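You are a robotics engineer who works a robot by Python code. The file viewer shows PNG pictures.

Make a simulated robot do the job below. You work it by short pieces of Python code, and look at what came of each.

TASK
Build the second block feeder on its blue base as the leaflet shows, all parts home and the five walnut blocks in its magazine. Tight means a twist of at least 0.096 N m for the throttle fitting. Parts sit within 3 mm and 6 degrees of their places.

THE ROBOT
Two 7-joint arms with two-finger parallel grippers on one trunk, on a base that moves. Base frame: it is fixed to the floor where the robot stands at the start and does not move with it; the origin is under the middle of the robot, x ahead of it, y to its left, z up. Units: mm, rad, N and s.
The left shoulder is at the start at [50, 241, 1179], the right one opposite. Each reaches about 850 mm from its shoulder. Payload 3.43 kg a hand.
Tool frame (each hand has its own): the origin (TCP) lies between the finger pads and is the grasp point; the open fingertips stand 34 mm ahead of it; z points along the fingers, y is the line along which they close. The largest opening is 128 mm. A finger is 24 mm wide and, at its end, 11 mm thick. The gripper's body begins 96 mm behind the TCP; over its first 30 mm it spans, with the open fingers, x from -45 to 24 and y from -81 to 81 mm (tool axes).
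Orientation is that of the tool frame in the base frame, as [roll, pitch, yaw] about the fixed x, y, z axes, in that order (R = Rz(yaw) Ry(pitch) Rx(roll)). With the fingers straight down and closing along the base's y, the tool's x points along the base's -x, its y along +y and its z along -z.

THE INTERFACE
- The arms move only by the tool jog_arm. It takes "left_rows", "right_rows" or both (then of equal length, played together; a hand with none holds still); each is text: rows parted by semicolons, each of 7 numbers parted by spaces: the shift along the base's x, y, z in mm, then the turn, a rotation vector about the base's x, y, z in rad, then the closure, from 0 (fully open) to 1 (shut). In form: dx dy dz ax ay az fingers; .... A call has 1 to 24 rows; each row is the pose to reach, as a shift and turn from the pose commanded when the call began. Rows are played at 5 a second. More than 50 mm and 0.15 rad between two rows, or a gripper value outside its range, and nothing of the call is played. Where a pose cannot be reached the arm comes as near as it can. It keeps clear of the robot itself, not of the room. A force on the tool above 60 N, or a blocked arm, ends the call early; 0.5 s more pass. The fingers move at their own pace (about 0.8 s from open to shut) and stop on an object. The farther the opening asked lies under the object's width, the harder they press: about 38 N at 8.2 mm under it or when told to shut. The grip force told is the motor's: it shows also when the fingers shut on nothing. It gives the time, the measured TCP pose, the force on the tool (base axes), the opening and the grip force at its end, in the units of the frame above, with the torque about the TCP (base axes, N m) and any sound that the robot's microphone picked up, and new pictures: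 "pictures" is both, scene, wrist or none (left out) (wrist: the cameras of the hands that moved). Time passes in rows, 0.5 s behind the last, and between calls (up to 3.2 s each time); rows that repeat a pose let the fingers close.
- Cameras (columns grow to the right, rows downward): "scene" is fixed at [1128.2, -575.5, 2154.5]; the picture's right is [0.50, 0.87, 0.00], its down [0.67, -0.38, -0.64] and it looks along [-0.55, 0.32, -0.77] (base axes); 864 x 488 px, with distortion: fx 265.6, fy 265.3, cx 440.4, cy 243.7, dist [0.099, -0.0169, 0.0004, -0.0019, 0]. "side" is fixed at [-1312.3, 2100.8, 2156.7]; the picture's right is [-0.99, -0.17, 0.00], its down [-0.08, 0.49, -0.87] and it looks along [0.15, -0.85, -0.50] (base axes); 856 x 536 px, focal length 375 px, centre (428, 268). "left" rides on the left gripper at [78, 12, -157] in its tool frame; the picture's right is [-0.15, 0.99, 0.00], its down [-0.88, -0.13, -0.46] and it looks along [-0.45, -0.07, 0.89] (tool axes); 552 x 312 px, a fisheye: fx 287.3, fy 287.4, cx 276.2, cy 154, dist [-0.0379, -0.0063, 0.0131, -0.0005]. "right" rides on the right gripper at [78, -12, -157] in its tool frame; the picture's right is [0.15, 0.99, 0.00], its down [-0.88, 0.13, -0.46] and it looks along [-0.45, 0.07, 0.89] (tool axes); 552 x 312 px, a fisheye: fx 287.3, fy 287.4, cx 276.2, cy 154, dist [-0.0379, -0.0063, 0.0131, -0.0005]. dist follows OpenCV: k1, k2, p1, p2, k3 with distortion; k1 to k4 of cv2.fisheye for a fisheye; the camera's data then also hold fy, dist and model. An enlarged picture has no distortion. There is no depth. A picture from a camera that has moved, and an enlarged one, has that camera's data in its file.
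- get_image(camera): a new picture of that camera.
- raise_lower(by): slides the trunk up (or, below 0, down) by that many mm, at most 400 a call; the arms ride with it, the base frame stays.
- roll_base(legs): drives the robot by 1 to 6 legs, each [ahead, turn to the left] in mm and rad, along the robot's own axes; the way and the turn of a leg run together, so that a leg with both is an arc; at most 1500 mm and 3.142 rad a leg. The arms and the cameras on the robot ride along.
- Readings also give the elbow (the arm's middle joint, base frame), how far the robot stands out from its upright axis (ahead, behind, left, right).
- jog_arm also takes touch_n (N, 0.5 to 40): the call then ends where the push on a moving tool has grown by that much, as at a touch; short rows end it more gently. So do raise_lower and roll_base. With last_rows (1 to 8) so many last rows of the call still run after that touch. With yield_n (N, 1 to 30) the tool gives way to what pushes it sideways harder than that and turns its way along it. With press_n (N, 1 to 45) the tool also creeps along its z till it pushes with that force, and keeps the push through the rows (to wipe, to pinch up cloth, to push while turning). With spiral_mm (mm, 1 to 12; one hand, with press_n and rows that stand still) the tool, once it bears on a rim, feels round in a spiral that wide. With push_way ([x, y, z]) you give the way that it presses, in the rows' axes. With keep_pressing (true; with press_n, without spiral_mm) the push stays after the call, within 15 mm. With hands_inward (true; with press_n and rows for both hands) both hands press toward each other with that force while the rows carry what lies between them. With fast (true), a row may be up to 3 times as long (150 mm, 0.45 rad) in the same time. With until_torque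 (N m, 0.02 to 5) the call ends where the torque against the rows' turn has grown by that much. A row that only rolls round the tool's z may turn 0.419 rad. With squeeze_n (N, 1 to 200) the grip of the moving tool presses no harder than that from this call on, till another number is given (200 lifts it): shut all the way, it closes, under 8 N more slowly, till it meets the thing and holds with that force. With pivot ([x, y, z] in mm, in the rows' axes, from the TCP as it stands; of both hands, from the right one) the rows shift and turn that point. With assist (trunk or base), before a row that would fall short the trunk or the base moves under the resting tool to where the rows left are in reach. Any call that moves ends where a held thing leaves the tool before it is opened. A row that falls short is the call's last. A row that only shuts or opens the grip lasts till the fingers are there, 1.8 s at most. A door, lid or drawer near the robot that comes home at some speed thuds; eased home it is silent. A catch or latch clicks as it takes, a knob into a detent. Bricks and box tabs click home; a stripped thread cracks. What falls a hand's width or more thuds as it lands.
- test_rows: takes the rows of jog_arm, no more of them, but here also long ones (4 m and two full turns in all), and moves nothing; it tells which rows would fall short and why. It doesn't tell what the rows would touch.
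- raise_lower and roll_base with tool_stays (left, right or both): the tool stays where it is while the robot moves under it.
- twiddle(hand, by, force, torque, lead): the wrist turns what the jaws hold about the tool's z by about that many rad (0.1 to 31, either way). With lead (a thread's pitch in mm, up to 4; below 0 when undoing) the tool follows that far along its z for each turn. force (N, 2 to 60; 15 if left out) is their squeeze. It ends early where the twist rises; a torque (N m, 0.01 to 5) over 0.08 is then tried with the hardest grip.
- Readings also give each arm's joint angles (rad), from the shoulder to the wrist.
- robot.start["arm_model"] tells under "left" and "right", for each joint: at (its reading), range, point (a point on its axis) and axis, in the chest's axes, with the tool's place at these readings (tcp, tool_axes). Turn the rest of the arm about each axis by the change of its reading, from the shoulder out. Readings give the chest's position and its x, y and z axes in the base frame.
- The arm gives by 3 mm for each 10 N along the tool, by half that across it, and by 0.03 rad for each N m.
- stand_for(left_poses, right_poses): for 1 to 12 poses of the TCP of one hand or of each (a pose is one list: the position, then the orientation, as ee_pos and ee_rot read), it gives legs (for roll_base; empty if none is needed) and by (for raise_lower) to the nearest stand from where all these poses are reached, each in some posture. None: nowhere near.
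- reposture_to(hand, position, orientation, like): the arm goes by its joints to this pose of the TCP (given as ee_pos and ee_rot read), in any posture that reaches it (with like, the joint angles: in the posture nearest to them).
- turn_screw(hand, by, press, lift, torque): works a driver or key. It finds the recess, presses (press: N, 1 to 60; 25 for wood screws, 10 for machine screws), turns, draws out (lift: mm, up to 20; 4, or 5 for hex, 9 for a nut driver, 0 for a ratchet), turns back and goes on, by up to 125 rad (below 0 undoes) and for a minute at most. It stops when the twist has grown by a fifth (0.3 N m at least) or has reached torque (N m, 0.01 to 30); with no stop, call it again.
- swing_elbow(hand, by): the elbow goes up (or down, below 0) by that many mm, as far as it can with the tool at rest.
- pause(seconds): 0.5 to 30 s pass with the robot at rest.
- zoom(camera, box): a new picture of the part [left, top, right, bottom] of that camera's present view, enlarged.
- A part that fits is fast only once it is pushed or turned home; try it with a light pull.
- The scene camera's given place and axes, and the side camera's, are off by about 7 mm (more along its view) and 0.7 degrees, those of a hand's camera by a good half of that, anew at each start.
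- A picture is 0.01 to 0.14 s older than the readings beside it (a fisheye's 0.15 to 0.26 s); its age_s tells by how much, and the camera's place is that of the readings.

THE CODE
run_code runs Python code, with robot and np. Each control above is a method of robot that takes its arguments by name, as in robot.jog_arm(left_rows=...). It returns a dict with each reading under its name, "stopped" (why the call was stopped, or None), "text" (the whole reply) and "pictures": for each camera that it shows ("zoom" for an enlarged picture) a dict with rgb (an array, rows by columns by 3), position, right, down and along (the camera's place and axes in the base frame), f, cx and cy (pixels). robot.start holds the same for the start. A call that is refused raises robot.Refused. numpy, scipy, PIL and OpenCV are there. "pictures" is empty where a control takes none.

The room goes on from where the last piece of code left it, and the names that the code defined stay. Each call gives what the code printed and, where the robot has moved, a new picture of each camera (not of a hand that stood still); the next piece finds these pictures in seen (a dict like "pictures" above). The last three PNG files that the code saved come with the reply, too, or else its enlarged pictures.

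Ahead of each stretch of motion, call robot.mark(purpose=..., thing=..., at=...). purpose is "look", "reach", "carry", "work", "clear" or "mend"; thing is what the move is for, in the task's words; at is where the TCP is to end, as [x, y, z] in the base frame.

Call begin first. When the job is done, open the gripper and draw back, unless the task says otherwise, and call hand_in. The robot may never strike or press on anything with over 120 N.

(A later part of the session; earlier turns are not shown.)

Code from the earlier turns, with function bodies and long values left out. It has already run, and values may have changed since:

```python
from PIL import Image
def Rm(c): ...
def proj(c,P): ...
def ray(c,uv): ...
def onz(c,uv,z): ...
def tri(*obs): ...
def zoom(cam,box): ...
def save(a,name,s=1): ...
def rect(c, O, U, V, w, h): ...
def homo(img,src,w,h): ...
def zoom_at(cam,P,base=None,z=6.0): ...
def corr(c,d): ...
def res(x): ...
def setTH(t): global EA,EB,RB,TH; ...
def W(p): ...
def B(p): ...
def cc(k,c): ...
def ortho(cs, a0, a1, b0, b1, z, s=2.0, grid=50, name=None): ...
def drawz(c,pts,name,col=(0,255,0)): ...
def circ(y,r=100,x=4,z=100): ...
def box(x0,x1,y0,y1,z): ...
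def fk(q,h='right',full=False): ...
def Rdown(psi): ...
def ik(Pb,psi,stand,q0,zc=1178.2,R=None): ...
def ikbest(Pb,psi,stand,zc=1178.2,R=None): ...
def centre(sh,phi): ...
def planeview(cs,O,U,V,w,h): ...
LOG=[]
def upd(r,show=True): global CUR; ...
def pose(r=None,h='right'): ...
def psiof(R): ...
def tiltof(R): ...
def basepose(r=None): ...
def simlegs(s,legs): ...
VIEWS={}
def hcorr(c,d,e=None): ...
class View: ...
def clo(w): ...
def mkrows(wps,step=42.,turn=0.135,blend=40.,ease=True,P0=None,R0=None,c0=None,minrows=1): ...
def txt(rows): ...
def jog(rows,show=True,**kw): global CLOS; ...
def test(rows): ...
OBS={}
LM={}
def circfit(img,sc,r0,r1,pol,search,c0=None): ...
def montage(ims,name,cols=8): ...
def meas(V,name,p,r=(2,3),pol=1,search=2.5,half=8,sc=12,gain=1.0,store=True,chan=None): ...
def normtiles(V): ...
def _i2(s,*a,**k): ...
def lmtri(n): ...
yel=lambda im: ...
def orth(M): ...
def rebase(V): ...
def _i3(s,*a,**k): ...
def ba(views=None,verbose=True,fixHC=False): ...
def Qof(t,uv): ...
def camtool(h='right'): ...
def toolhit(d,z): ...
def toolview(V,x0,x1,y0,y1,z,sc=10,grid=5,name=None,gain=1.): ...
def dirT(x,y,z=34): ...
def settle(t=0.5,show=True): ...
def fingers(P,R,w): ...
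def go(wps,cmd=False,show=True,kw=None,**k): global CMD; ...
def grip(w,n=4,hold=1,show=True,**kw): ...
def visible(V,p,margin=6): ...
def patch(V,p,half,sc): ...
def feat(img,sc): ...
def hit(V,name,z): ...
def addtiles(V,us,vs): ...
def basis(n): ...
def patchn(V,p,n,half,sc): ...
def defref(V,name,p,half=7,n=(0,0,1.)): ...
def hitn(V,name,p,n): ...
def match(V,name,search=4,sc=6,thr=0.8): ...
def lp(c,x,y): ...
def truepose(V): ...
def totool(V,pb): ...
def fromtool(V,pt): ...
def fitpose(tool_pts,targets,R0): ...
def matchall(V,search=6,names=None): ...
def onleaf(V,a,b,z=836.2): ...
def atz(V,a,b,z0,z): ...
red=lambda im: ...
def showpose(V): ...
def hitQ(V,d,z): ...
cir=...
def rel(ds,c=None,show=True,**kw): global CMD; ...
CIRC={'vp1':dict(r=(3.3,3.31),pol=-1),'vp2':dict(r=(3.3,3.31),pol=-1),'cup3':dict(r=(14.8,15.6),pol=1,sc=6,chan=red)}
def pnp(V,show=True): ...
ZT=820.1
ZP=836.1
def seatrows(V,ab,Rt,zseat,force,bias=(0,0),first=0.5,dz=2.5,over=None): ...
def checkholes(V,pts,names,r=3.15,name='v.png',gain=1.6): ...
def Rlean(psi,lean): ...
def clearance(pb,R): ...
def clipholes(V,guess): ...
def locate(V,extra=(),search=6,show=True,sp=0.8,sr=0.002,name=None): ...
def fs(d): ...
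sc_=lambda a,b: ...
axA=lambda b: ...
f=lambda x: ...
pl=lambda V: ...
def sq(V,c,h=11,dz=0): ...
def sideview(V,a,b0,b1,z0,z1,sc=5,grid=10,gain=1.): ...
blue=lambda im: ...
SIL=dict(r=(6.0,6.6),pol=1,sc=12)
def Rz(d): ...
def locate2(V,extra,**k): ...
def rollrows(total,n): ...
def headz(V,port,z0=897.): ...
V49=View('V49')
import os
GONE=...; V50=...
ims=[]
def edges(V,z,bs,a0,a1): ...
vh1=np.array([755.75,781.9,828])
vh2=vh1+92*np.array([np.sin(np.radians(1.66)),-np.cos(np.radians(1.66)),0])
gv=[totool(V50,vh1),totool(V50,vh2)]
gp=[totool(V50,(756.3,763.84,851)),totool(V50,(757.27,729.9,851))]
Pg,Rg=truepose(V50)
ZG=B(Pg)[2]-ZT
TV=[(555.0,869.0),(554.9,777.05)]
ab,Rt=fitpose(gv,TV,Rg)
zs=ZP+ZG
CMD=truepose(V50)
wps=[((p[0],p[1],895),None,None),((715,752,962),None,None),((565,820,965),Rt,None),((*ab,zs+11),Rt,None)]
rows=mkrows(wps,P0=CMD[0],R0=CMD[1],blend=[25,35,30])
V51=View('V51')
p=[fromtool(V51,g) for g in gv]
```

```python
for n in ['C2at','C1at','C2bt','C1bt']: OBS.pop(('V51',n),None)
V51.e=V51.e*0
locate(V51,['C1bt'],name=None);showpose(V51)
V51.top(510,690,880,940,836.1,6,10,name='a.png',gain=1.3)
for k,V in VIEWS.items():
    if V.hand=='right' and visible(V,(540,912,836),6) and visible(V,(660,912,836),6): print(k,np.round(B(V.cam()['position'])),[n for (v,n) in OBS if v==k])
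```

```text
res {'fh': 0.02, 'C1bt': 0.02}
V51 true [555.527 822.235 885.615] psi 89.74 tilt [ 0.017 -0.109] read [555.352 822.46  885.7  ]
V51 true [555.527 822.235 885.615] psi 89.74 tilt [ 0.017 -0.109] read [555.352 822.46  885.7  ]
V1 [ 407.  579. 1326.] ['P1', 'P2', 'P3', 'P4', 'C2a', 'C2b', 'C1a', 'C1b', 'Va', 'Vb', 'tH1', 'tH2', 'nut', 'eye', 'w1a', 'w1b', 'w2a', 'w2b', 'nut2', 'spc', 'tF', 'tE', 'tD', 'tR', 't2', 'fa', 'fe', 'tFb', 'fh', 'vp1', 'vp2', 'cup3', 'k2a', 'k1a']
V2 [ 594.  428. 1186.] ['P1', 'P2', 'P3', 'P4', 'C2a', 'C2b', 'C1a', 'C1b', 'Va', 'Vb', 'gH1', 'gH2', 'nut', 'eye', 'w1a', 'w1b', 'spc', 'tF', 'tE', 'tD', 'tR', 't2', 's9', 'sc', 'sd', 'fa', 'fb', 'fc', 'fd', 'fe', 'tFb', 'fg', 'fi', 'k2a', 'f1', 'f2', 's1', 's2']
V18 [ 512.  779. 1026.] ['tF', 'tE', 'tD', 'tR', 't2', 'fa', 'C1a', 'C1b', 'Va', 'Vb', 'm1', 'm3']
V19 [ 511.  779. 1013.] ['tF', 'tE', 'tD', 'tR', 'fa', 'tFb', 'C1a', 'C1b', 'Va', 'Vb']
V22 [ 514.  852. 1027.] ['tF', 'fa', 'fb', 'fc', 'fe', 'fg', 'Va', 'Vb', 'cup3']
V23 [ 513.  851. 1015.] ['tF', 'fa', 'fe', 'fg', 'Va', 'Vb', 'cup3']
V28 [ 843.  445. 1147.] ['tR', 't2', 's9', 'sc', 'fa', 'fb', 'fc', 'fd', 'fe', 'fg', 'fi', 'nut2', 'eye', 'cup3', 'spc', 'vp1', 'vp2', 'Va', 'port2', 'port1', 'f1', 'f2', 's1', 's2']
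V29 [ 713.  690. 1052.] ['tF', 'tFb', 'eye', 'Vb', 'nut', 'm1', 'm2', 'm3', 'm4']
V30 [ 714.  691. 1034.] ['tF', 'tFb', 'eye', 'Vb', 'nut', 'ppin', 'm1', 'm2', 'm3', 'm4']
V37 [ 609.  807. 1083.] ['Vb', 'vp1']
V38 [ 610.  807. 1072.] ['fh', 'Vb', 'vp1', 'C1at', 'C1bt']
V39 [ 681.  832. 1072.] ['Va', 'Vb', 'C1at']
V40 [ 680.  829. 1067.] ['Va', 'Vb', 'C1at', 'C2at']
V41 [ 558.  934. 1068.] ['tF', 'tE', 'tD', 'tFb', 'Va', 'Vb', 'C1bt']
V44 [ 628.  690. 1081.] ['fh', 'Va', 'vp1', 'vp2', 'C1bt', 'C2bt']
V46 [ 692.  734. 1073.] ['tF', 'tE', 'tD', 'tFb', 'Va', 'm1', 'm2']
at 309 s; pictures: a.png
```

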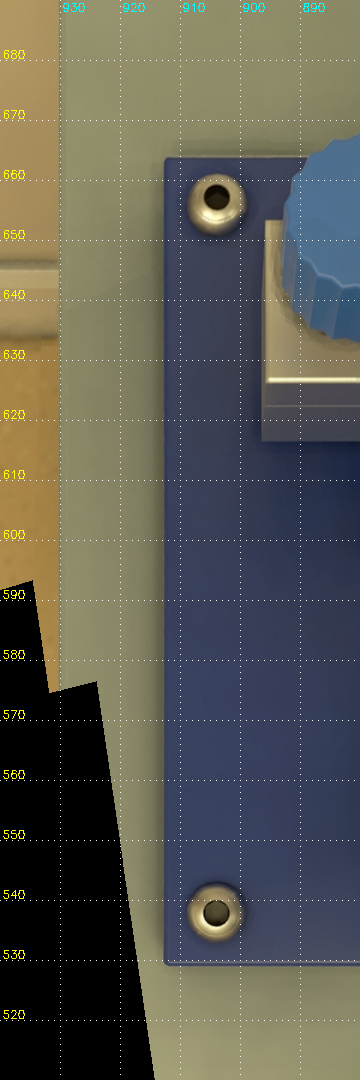

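```python
ims=[]
LM['scA']=np.array([538.,904,838.5]);LM['scB']=np.array([655.6,904,838.5]);CIRC['scA']=CIRC['scB']={'r':(2.0,2.4),'pol':-1,'search':2.5}
for k in ['V22','V23','V37','V38','V39','V40','V41','V29','V18']:
    for n in ('scA','scB'):
        q,im=meas(VIEWS[k],n,LM[n],**CIRC[n],gain=1.3);ims.append(im)
montage(ims,'lm.png',6)
print(lmtri('scA'),lmtri('scB'))
```

```text
[537.771 904.162 839.01 ] [655.791 903.498 839.147]
at 309 s; pictures: lm.png
```

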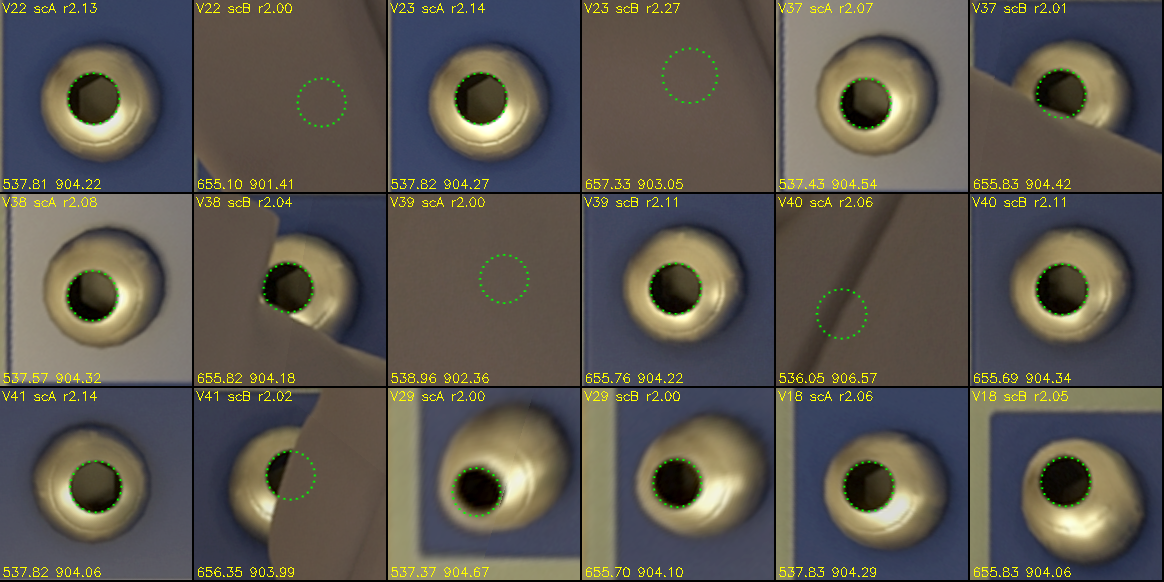

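```python
for k in [('V22','scB'),('V23','scB'),('V39','scA'),('V40','scA'),('V41','scB')]: OBS.pop(k,None)
for n in('scA','scB'): LM[n]=lmtri(n);print(LM[n])
locate(V51,['C1bt','scA','scB'],name=None);showpose(V51)
ims=[]
for k in ['V22','V23','V37','V38','V41','V18','V19']:
    for n in ('Va','Vb'):
        if (k,n) in OBS: print(k,n,hit(VIEWS[k],n,841.7))
p=[fromtool(V51,g) for g in gv];print(p)
V51.top(545,565,858,880,p[0][2],30,0,name='a.png',gain=1.8,lines=[cir(p[0],3.95,p[0][2]),cir(TV[0],2,842.7)])
print(edges(V51,p[0][2]+23,[858,854,850,846],540,570))
```

```text
[537.749 904.126 839.01 ]
[655.77  904.212 838.535]
  res {'fh': 0.09, 'C1bt': 0.12, 'scA': 0.02, 'scB': 0.13}
V51 true [555.38  822.372 885.967] psi 89.74 tilt [-0.015 -0.089] read [555.352 822.46  885.7  ]
V51 true [555.38  822.372 885.967] psi 89.74 tilt [-0.015 -0.089] read [555.352 822.46  885.7  ]
V22 Va [554.596 777.184 841.7  ]
V22 Vb [554.728 869.184 841.7  ]
V23 Va [554.6   777.178 841.7  ]
V23 Vb [554.734 869.216 841.7  ]
V37 Vb [554.738 869.251 841.7  ]
V38 Vb [554.786 869.    841.7  ]
V41 Va [554.625 776.966 841.7  ]
V41 Vb [554.893 869.317 841.7  ]
V18 Va [554.625 777.239 841.7  ]
V18 Vb [554.765 869.228 841.7  ]
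V19 Va [554.644 777.228 841.7  ]
V19 Vb [554.742 869.186 841.7  ]
[array([555.148, 869.326, 854.097]), array([554.729, 777.327, 853.918])]
[[858.   543.9  566.25]
 [854.   543.85 566.25]
 [850.   543.8  566.25]
 [846.   543.8  566.25]]
at 309 s; pictures: a.png
```

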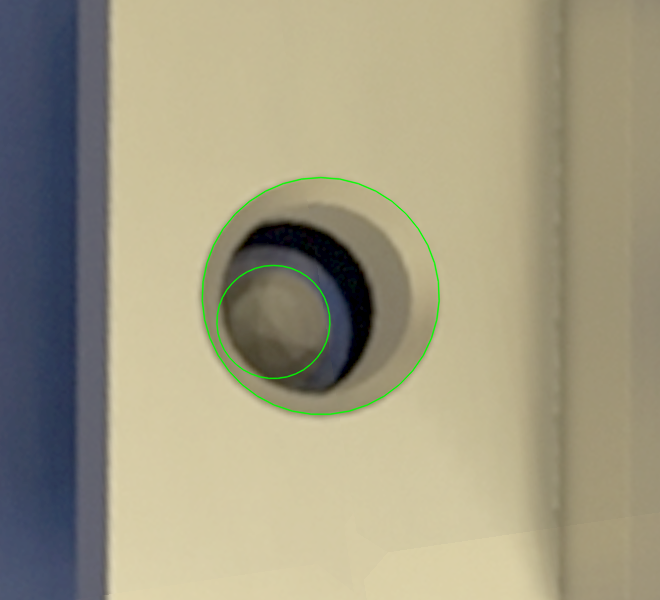

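```python
TV=[(554.74,869.2),(554.62,777.2)]
ab,Rt=fitpose(gv,TV,Rg)
robot.mark(purpose='work',thing='valve',at=list(map(float,W((*ab,zs)))))
r=jog(seatrows(V51,ab,Rt,zs,20),touch_n=20)
```

```text
correct [-0.25 -0.06] turn [-0.11  0.01  0.19] to go 10.0
t=311.8 stop=stopped in row 10 (right hand): the force on the tool changed by as much as was asked; the commanded pose now lies on the row's line, as far along as the tool got TCP(b)=[555.62 822.89 876.2 ] psi=90.11 tilt=[-0.09 -0.23] F(b)=[-1.3 -2.7  3.4] T(b)=[-0.02  0.01 -0.04] w=21.8 g=37.5
   q [ 1.35  0.17 -1.5   1.47 -1.79  1.59  0.51] elbow [ 686.  550. 1112.] chest [ 242.7  494.4 1178.6]
   > right joints allow a turn about the tool's z of: [2.618, -3.491]
   > heard: snap
   > stopped in row 10 (right hand): the force on the tool changed by as much as was asked; the commanded pose now lies on the row's line, as far along as the tool got
at 312 s; pictures: scene, right, side
```

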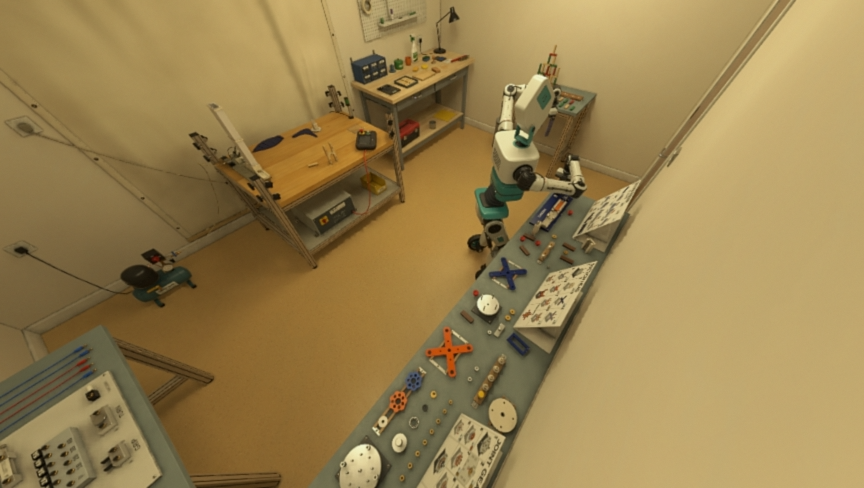

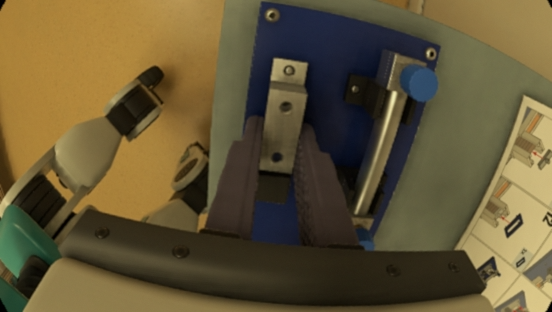

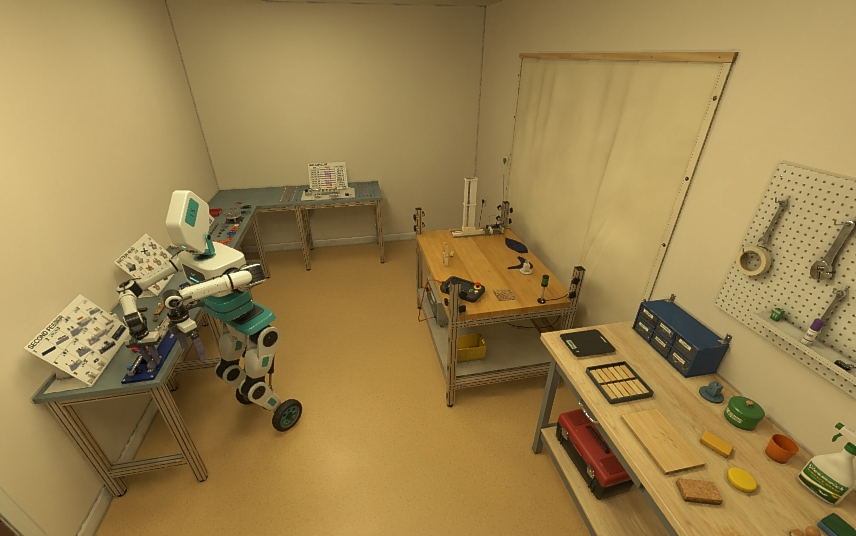

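```python
V52=View('V52')
GONE|={'Va','Vb'}
locate(V52,['C1bt','scA','scB'],name=None);showpose(V52)
ims=[];PV=[]
for g in gp:
    p=fromtool(V52,g);q,im=meas(V52,'x',p,r=(3.3,3.35),pol=-1,search=1.5,store=False,sc=16,gain=1.4);ims.append(im);print(p,q);PV.append(q)
montage(ims,'v.png')
for e in LOG[-45:]:
    P,R=pose(e);print('%.1f'%e['clock'],np.round(B(P),1),'%.1f'%psiof(R),np.round(tiltof(R),1),round(e['right_width'],1),np.round(e['right_joint angles'],2))
```

```text
res {'fh': 0.03, 'C1bt': 0.07, 'scA': 0.05, 'scB': 0.13}
V52 true [555.134 822.312 876.247] psi 90.19 tilt [-0.093 -0.252] read [555.623 822.892 876.2  ]
V52 true [555.134 822.312 876.247] psi 90.19 tilt [-0.093 -0.252] read [555.623 822.892 876.2  ]
[554.605 851.124 867.261] [554.606 851.169 867.261]
[554.7   817.17  867.291] [554.783 817.22  867.291]
109.6 [730.1 555.1 893.6] 87.9 [ 0.1 -0.2] 38.9 [ 1.2   1.18 -1.3   2.07 -1.73  1.58  0.13]
110.1 [730.3 554.9 893.8] 87.9 [ 0.1 -0.2] 34.0 [ 1.2   1.18 -1.3   2.08 -1.73  1.58  0.13]
112.1 [727.9 554.8 857.1] 87.9 [-0.  -0.2] 34.0 [ 1.12  1.17 -1.33  2.05 -1.8   1.5   0.13]
113.7 [728.2 554.1 858. ] 87.9 [ 0.1 -0.2] 14.5 [ 1.13  1.17 -1.33  2.05 -1.8   1.5   0.13]
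116.3 [622.3 821.3 910.9] 89.8 [-0.1  0.2] 14.5 [ 1.39  0.26 -1.4   1.4  -1.77  1.66  0.34]
116.8 [622.5 819.5 909.8] 89.8 [-0.1  0.2] 14.5 [ 1.39  0.26 -1.4   1.41 -1.77  1.66  0.35]
119.8 [623.6 820.5 890.7] 90.2 [-0.3  0.3] 14.5 [ 1.36  0.26 -1.42  1.4  -1.79  1.63  0.33]
120.9 [623.7 820.4 890.7] 90.2 [-0.1  0.3] 28.2 [ 1.36  0.26 -1.41  1.4  -1.79  1.63  0.33]
124.6 [724.8 339.2 897.9] 179.9 [0.3 0.4] 29.9 [ 1.28  1.98 -1.54  2.32 -1.65  1.31 -2.  ]
125.1 [724.8 339.2 898.2] 179.9 [0.3 0.4] 29.9 [ 1.28  1.98 -1.54  2.33 -1.65  1.31 -2.  ]
126.6 [726.5 339.6 873.4] 180.0 [ 0.1 -0.1] 29.9 [ 1.24  1.95 -1.6   2.3  -1.71  1.24 -1.98]
128.1 [726.4 339.6 873.4] 180.0 [ 0.1 -0.1] 17.4 [ 1.25  1.95 -1.6   2.3  -1.71  1.24 -1.98]
132.1 [622.5 887.5 929.8] -107.8 [0.3 0.2] 17.4 [ 1.48  0.02 -1.45  1.01 -1.71  1.62 -2.64]
132.6 [622.5 887.1 929.8] -108.0 [0.3 0.3] 17.4 [ 1.48  0.03 -1.45  1.01 -1.71  1.62 -2.64]
135.1 [621.4 885.5 916.4] -107.8 [-0.1 -0.1] 17.4 [ 1.47  0.02 -1.46  1.   -1.71  1.61 -2.64]
138.9 [621.8 886.7 916.2] -51.8 [ 0.1 -0. ] 17.4 [ 1.36  0.   -1.26  1.   -1.92  1.71  2.63]
203.9 [621.6 886.3 914.2] -52.3 [-0.   0.8] 29.0 [ 1.49  0.04 -1.52  1.03 -1.66  1.56  2.69]
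224.4 [621.9 886.2 914. ] 133.0 [0.1 0.2] 29.0 [ 1.52  0.03 -1.58  1.01 -1.61  1.53 -0.55]
228.6 [725.  250.  895.4] -179.8 [-0.  0.] 29.0 [ 1.54  2.25 -1.72  2.25 -1.66  1.42 -2.36]
229.1 [725.  250.4 895.9] -179.8 [ 0.1 -0. ] 29.0 [ 1.54  2.25 -1.72  2.25 -1.66  1.42 -2.36]
230.6 [726.9 249.8 876. ] -179.8 [ 0.1 -0. ] 29.0 [ 1.54  2.24 -1.78  2.23 -1.7   1.37 -2.35]
231.7 [726.8 249.8 876.1] -179.8 [ 0.1 -0. ] 17.4 [ 1.54  2.24 -1.78  2.23 -1.7   1.37 -2.35]
235.5 [620.6 770.  926.8] -94.2 [-0.1  0.2] 17.4 [ 1.53  0.42 -1.57  1.64 -1.61  1.56 -2.63]
236.0 [620.7 769.8 927. ] -94.2 [-0.1  0.2] 17.4 [ 1.53  0.42 -1.57  1.65 -1.61  1.56 -2.63]
238.1 [622.6 770.7 919. ] -93.9 [-0.  -0.1] 17.4 [ 1.52  0.42 -1.58  1.64 -1.62  1.55 -2.64]
241.8 [622.3 770.7 919. ] -37.7 [-0.1 -0.1] 17.4 [ 1.38  0.41 -1.4   1.64 -1.74  1.68  2.65]
245.9 [622.1 771.7 918. ] -93.6 [-0.1 -0.2] 27.5 [ 1.49  0.42 -1.55  1.63 -1.64  1.56 -2.65]
247.0 [621.7 771.8 918. ] -93.5 [-0.2 -0.1] 18.2 [ 1.49  0.42 -1.55  1.63 -1.64  1.56 -2.65]
250.6 [621.2 770.1 916.2] -37.8 [0.1 0.1] 17.9 [ 1.32  0.4  -1.34  1.64 -1.79  1.72  2.64]
254.3 [623.3 771.  915.1] -93.8 [0.  0.1] 27.1 [ 1.48  0.42 -1.54  1.64 -1.66  1.57 -2.64]
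255.6 [623.3 770.8 914.1] -93.7 [0.  0.1] 18.3 [ 1.48  0.42 -1.54  1.64 -1.66  1.57 -2.64]
259.2 [621.3 769.8 913.4] -37.7 [-0.  -0.2] 18.3 [ 1.29  0.39 -1.3   1.64 -1.82  1.74  2.63]
262.9 [621.5 770.2 913. ] -93.5 [0.1 0.2] 27.0 [ 1.47  0.42 -1.53  1.64 -1.67  1.57 -2.65]
264.0 [621.4 770.2 913.1] -93.9 [0.  0.2] 18.4 [ 1.47  0.42 -1.53  1.64 -1.67  1.57 -2.64]
267.6 [621.4 769.4 911.8] -37.8 [ 0.2 -0.2] 17.9 [ 1.27  0.39 -1.28  1.64 -1.84  1.76  2.63]
268.8 [622.3 770.8 913.7] -37.3 [ 0.1 -0.2] 26.9 [ 1.28  0.39 -1.28  1.64 -1.84  1.76  2.62]
298.7 [622.2 769.6 914.3] 159.6 [0.1 0.4] 29.0 [ 1.42  0.42 -1.47  1.65 -1.71  1.61 -0.78]
301.6 [759.  734.7 897.7] 91.9 [0.2 0.1] 34.0 [ 1.38  0.6  -1.42  1.42 -1.74  1.59 -0.  ]
302.1 [758.9 734.7 897.5] 91.9 [0.1 0.1] 34.0 [ 1.38  0.6  -1.42  1.43 -1.74  1.59 -0.  ]
304.1 [757.8 734.3 859.6] 91.7 [-0.1 -0.2] 34.0 [ 1.32  0.59 -1.44  1.4  -1.77  1.52 -0.01]
305.7 [758.2 734.3 859.8] 91.7 [ 0.  -0.2] 21.8 [ 1.32  0.59 -1.44  1.4  -1.77  1.52 -0.01]
306.2 [758.2 734.3 859.8] 91.7 [ 0.  -0.2] 21.8 [ 1.32  0.59 -1.44  1.4  -1.77  1.52 -0.01]
308.7 [555.1 822.7 885.1] 89.8 [ 0. -0.] 21.8 [ 1.36  0.17 -1.49  1.48 -1.78  1.6   0.52]
309.2 [555.4 822.5 885.7] 89.8 [ 0.  -0.1] 21.8 [ 1.36  0.17 -1.48  1.48 -1.78  1.6   0.52]
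311.8 [555.6 822.9 876.2] 90.1 [-0.1 -0.2] 21.8 [ 1.35  0.17 -1.5   1.47 -1.79  1.59  0.51]
at 312 s; pictures: v.png
```

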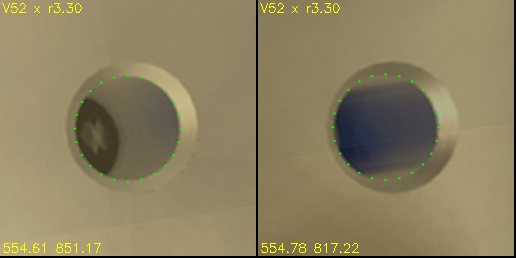

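View leaf2.png

```text
The path leaf2.png is not an absolute path, it should start with `/`. Maybe you meant /leaf2.png?
```

```python
im=Image.open('leaf.png');print(im.size,Image.open('leaf2.png').size,os.getcwd())
save(np.array(Image.open('leaf.png').convert('RGB')),'a1.png')
save(np.array(Image.open('leaf2.png').convert('RGB')),'a2.png')
for k,V in VIEWS.items():
    if V.hand=='right' and visible(V,(725.8,294.9,850),8): print(k,np.round(B(V.cam()['position'])),visible(V,(725.6,206.9,850),8))
```

```text
(1600, 1130) (1700, 1680) /workdir/runs/start0
V1 [ 407.  579. 1326.] True
V2 [ 594.  428. 1186.] True
V11 [ 911.  426. 1050.] True
V12 [ 911.  427. 1012.] False
V15 [ 711.  509. 1041.] True
V16 [713. 508. 998.] True
V17 [ 606.  683. 1077.] True
V24 [ 512. -144. 1158.] True
V28 [ 843.  445. 1147.] True
V35 [ 645.  326. 1052.] True
V36 [ 646.  326. 1028.] True
V42 [ 645.  238. 1050.] True
V43 [ 646.  237. 1030.] True
at 312 s; pictures: a1.png, a2.png
```

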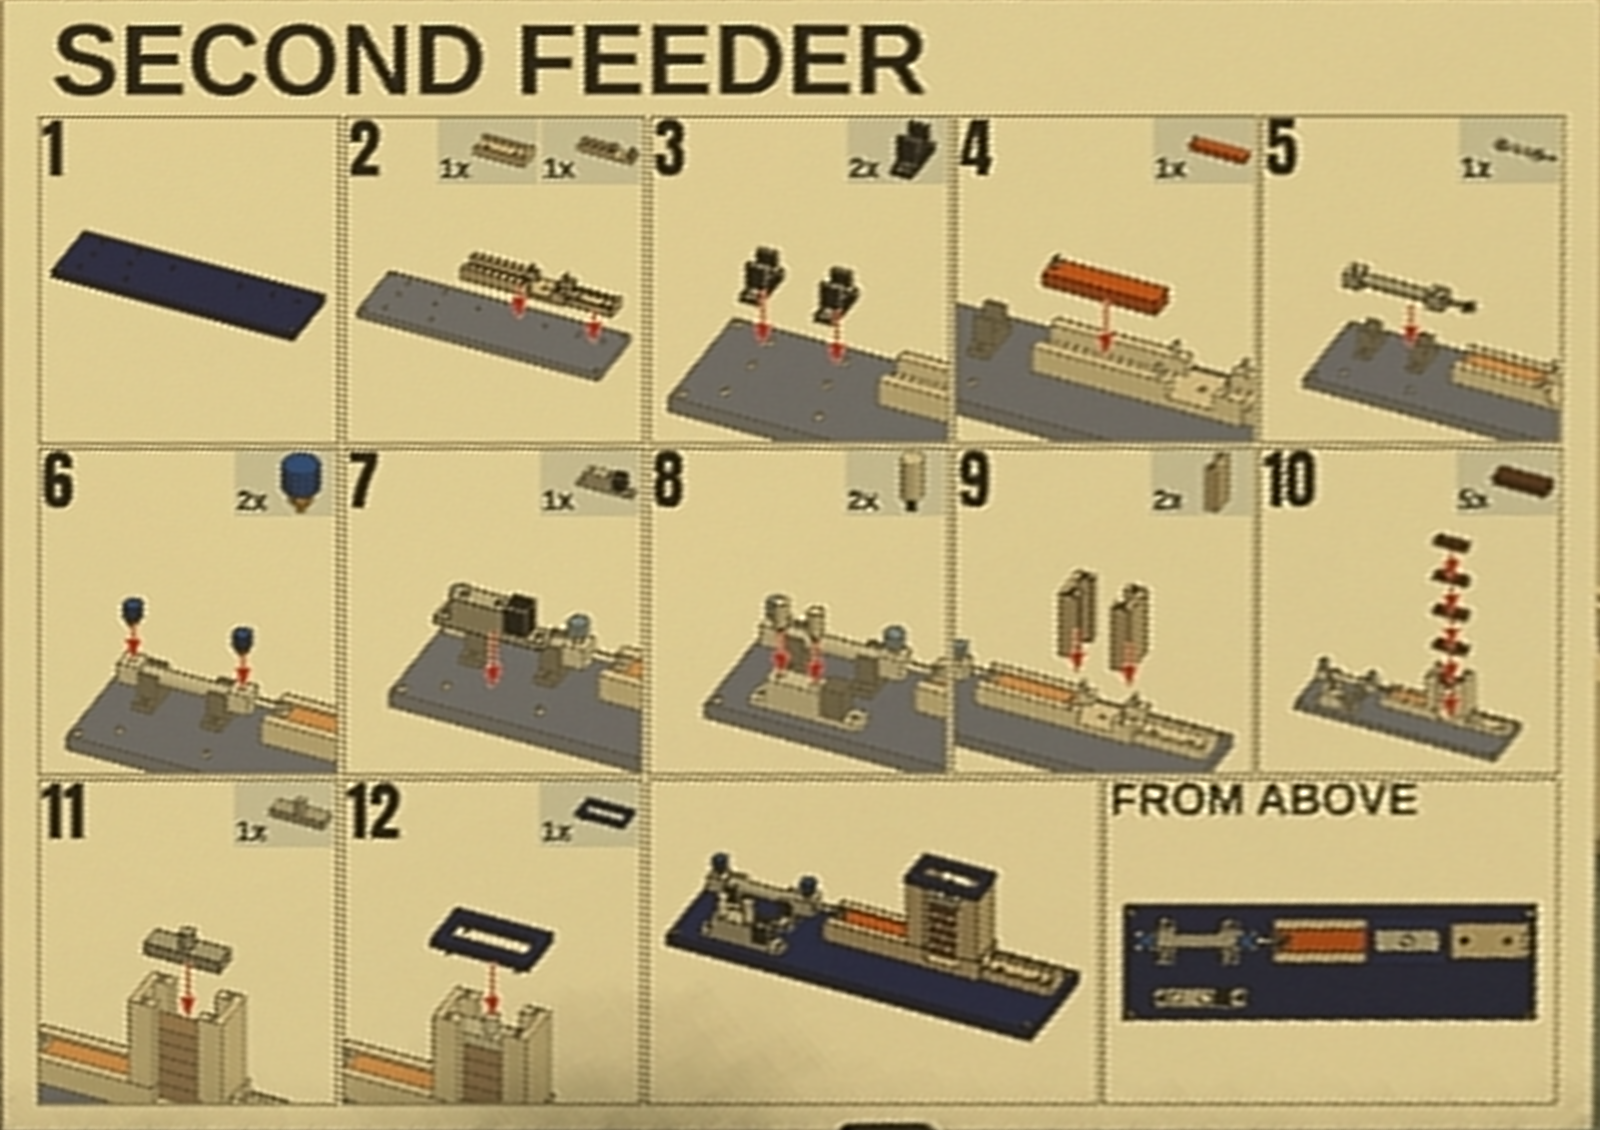

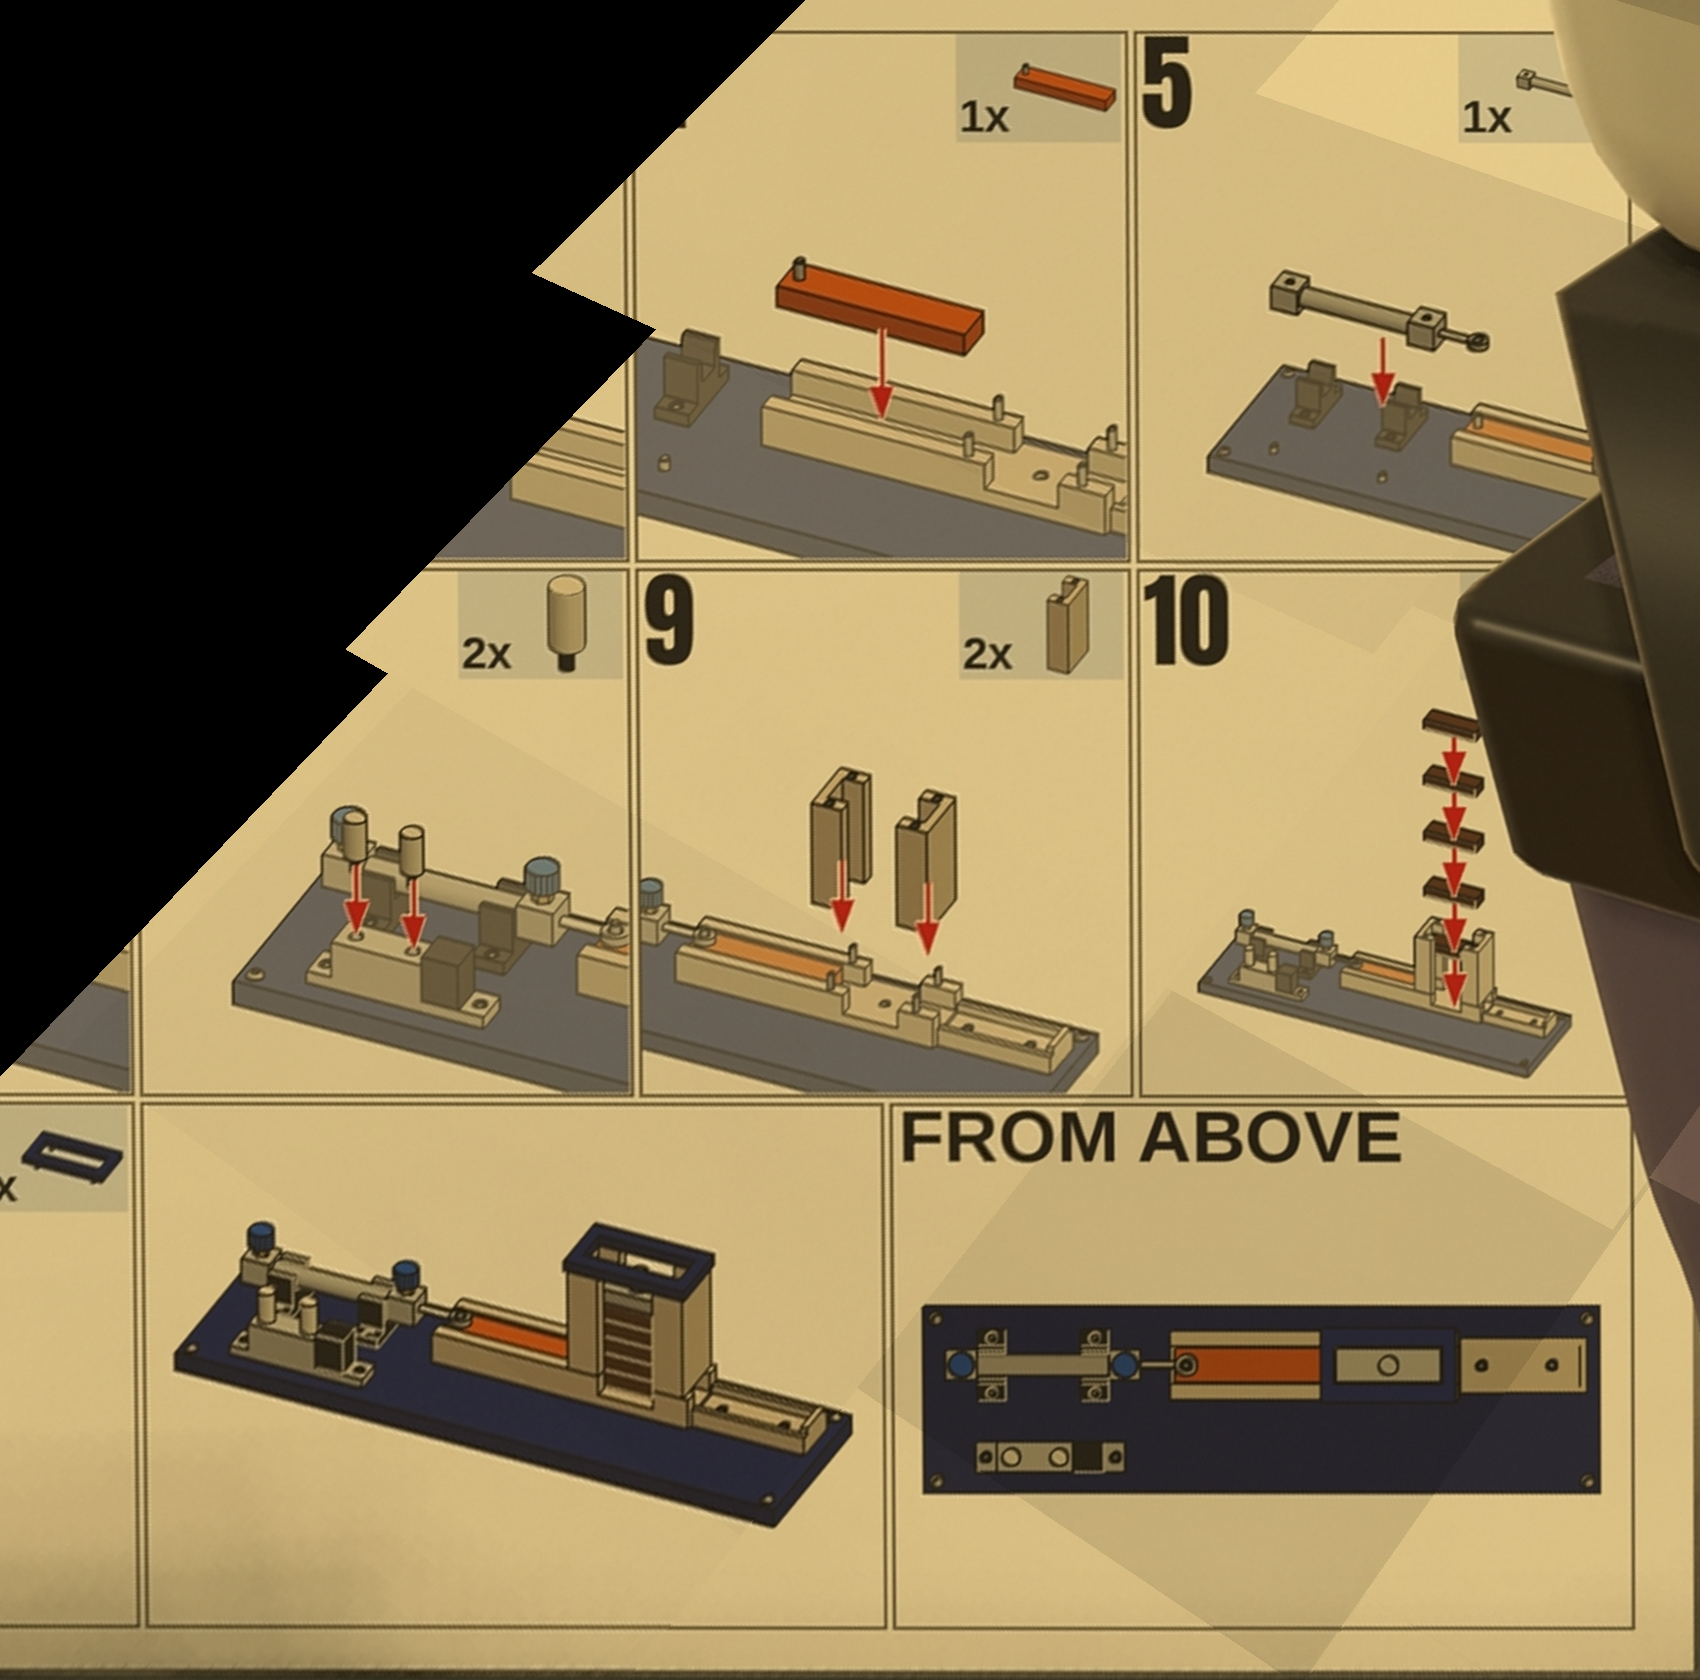

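```python
PORTV=[np.array([554.62,851.13,867.2]),np.array([554.70,817.17,867.2])]
CMD=truepose(V52);p=B(CMD[0]);s1=LM['s1']
wps=[((p[0],p[1],950),90,None),((715,330,955),90,26),((s1[0],s1[1],903),90,26)]
rows=mkrows(wps,P0=CMD[0],R0=CMD[1],blend=[25,35],c0=clo(34));test(rows);print(np.round(B(rows[:,:3]+CMD[0])))
test(mkrows([((725.6,207,950),90,None),((725.6,207,877),90,None)],P0=CMD[0],R0=CMD[1]))
print([np.round(j['range'],2).tolist() for j in robot.start['arm_model']['right']['joints']] if 'joints' in robot.start['arm_model']['right'] else robot.start['arm_model']['right'])
```

```text
17 every row is in reach
[[555. 822. 897.]
 [556. 820. 937.]
 [567. 786. 950.]
 [579. 747. 951.]
 [592. 708. 951.]
 [605. 669. 952.]
 [617. 631. 952.]
 [630. 592. 952.]
 [643. 553. 953.]
 [655. 514. 953.]
 [668. 475. 954.]
 [681. 436. 954.]
 [693. 397. 954.]
 [706. 358. 955.]
 [717. 322. 940.]
 [723. 304. 916.]
 [726. 295. 903.]]
18 every row is in reach
{'at': [1.88321, 0.14486, -1.11806, 1.75632, -1.1411, 1.97379, -1.36904], 'range': [[-1.15192, 2.96706], [-0.40143, 2.56563], [-2.56563, 2.56563], [0.03491, 2.51327], [-2.86234, 2.86234], [-2.00713, 2.00713], [-3.00197, 3.00197]], 'point': [[50.0, -176.8, 0.0], [50.0, -241.2, 0.0], [137.6, -254.6, 28.3], [341.7, -268.1, 103.4], [342.4, -181.1, 148.7], [304.8, 2.7, 228.8], [304.8, 2.7, 173.8]], 'axis': [[0.0, -1.0, 0.0], [0.3074, 0.0, -0.9516], [0.9416, -0.1444, 0.3042], [-0.3365, -0.4329, 0.8363], [-0.1844, 0.9012, 0.3923], [-0.9797, -0.2005, 0.0001], [-0.0001, 0.0001, -1.0]], 'slides': [False, False, False, False, False, False, False], 'tcp': [304.8, 2.7, -7.2], 'tool_axes': [[-1.0, -0.0001, 0.0001], [-0.0001, 1.0, 0.0001], [-0.0001, 0.0001, -1.0]]}
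at 312 s; pictures: scene, side
```

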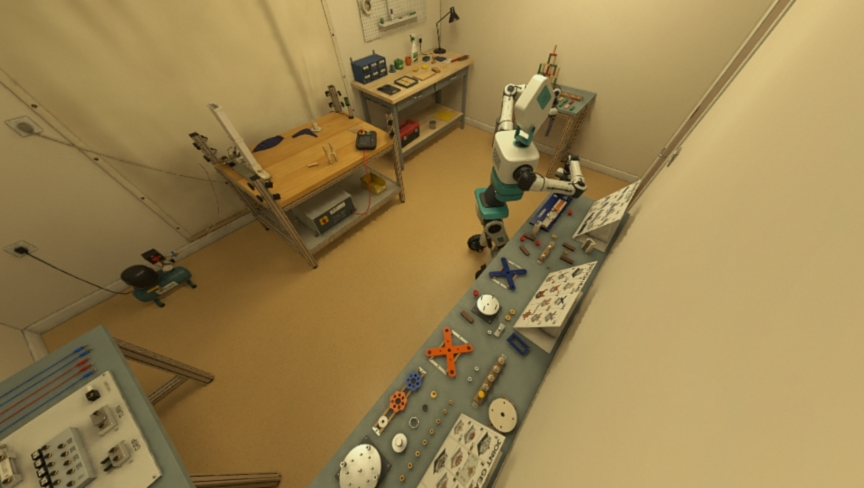

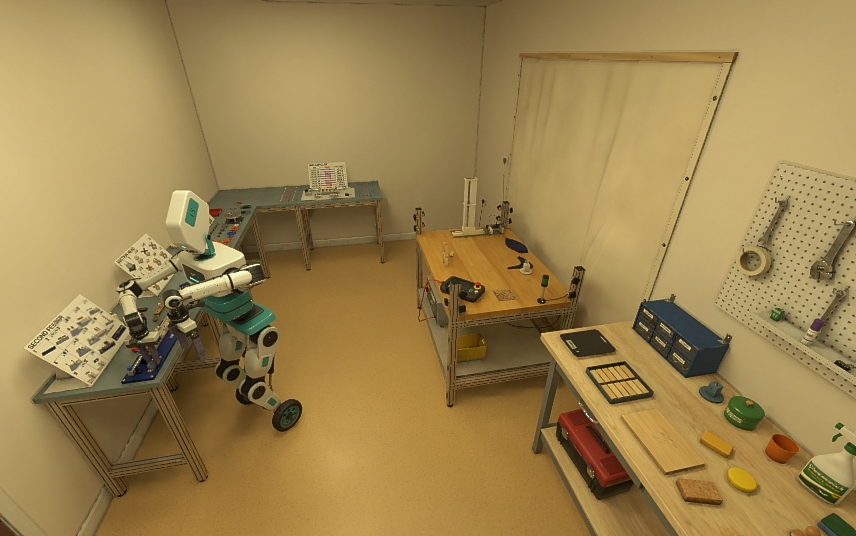

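```python
robot.mark(purpose='clear',thing='valve',at=list(map(float,W((p[0],p[1],940)))))
grip(34,n=1,hold=0,show=False)
robot.mark(purpose='reach',thing='silencer',at=list(map(float,W((s1[0],s1[1],877)))))
wps=[((p[0],p[1],952),90,None),((700,520,955),90,26),((724,315,955),90,26),((s1[0],s1[1],903),90,26)]
r=go(wps,cmd=True,blend=[25,120,30])
settle()
V53=View('V53')
locate(V53,['nut','nut2','spc','s1','s2'],name='lm.png');showpose(V53)
V53.top(670,790,230,360,860.4,6,10,name='a.png',gain=1.3)
```

```text
t=316.8 stop=None TCP(b)=[725.43 294.4  901.2 ] psi=90.17 tilt=[0.09 0.06] F(b)=[ 0.2 -0.6 -0.2] T(b)=[ 0.   -0.04 -0.04] w=26.1 g=0.0
   q [ 1.3   2.12 -1.59  2.29 -1.63  1.29 -0.6 ] elbow [ 545.   70. 1220.] chest [ 242.7  496.  1183.2]
   > right joints allow a turn about the tool's z of: [3.491, -2.269]
t=317.3 stop=None TCP(b)=[725.21 294.38 901.5 ] psi=90.05 tilt=[0.09 0.06] F(b)=[ 0.2 -0.3  0.2] T(b)=[-0.04  0.01  0.01] w=26.1 g=0.1
   q [ 1.3   2.12 -1.59  2.29 -1.63  1.29 -0.6 ] elbow [ 545.   70. 1220.] chest [ 242.8  495.9 1183.2]
  res {'nut2': 0.06, 's1': 0.01, 's2': 0.03}
V53 true [725.66  293.98  901.809] psi 89.98 tilt [0.133 0.069] read [725.212 294.376 901.5  ]
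V53 true [725.66  293.98  901.809] psi 89.98 tilt [0.133 0.069] read [725.212 294.376 901.5  ]
at 317 s; pictures: scene, right, side, lm.png, a.png
```

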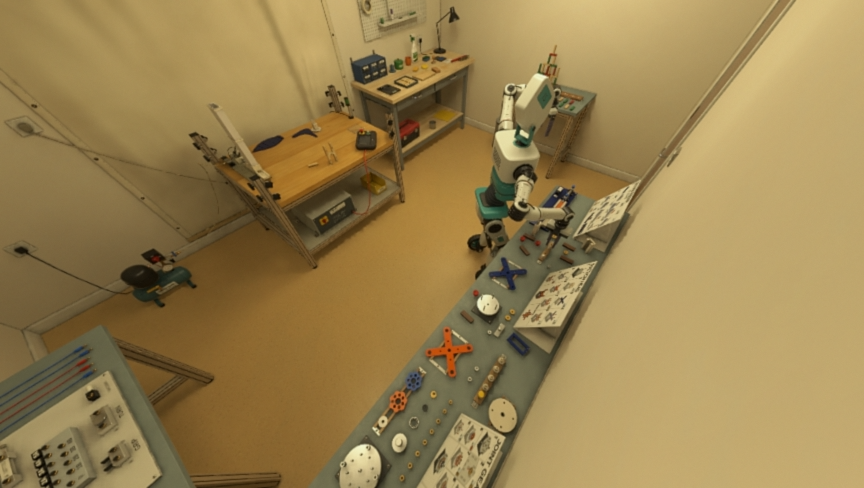

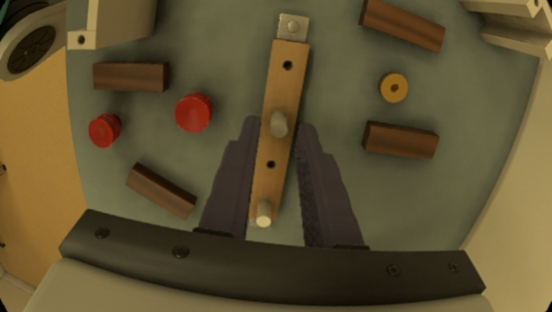

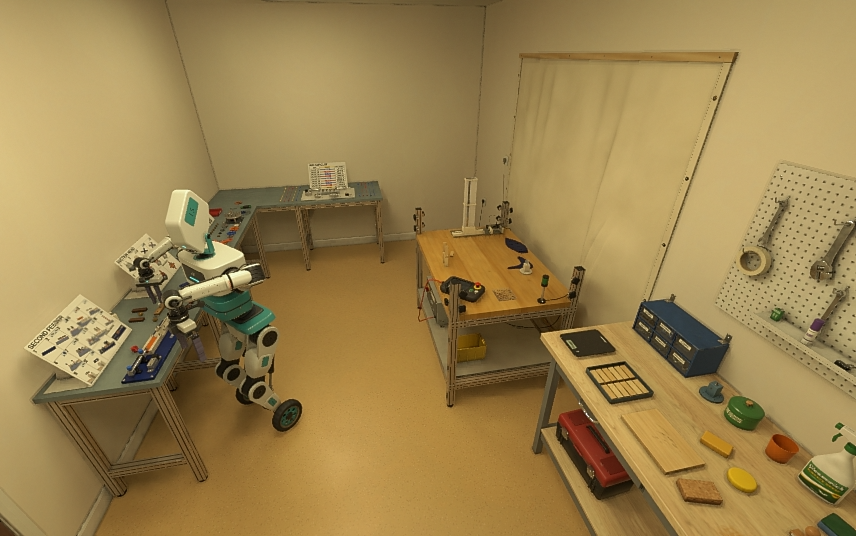

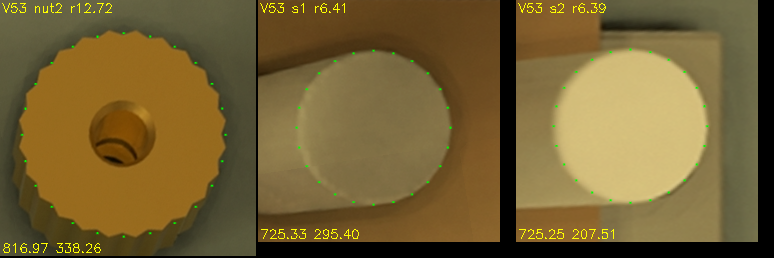

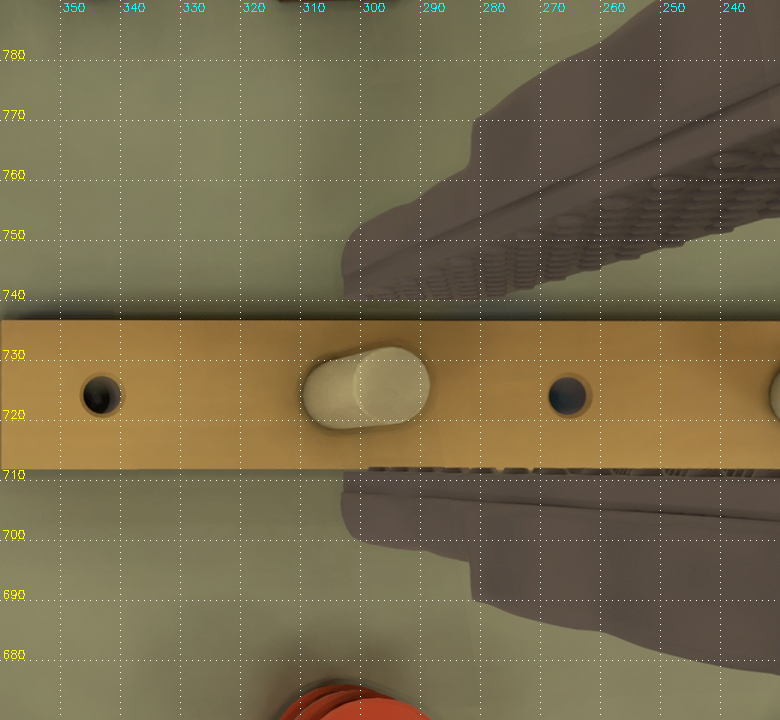

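```python
CMD=truepose(V53)
r=go([((s1[0]+0.4,s1[1],877.3),90,26)],cmd=True,step=12,kw=dict(touch_n=4))
if not r['stopped']:
    grip(2,n=2,hold=1)
    GONE|={'s1'}
    V54=View('V54')
    locate(V54,['nut','nut2','spc','s2'],name=None);showpose(V54)
    q,im=meas(V54,'x',s1,store=False,**SIL);print(q,totool(V54,q));save(im,'v.png')
    V54.top(705,745,275,330,860.4,14,5,name='a.png',gain=1.3,lines=[cir(q,6.4,860.4),cir(q,6.4,834.7)])
```

```text
t=318.9 stop=None TCP(b)=[726.46 294.01 876.3 ] psi=90.05 tilt=[0.09 0.06] F(b)=[ 0.2 -0.2  0. ] T(b)=[ 0.05 -0.02  0.01] w=26.1 g=0.1
   q [ 1.27  2.08 -1.66  2.27 -1.69  1.21 -0.58] elbow [ 557.   72. 1219.] chest [ 242.8  495.9 1183.2]
   > right joints allow a turn about the tool's z of: [3.491, -2.443]
t=320.0 stop=None TCP(b)=[726.89 294.28 876.3 ] psi=90.05 tilt=[0.09 0.06] F(b)=[0.2 0.7 0.5] T(b)=[-0.03 -0.01  0.01] w=11.2 g=37.7
   q [ 1.27  2.08 -1.66  2.27 -1.69  1.21 -0.58] elbow [ 557.   72. 1219.] chest [ 242.8  495.9 1183.2]
   > right joints allow a turn about the tool's z of: [3.491, -2.443]
  res {'nut2': 0.02}
V54 true [726.707 294.657 876.137] psi 90.07 tilt [0.083 0.06 ] read [726.886 294.276 876.3  ]
V54 true [726.707 294.657 876.137] psi 90.07 tilt [0.083 0.06 ] read [726.886 294.276 876.3  ]
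[726.13  295.051 860.388] [ 0.378 -0.599 15.748]
at 320 s; pictures: scene, right, side, v.png, a.png
```

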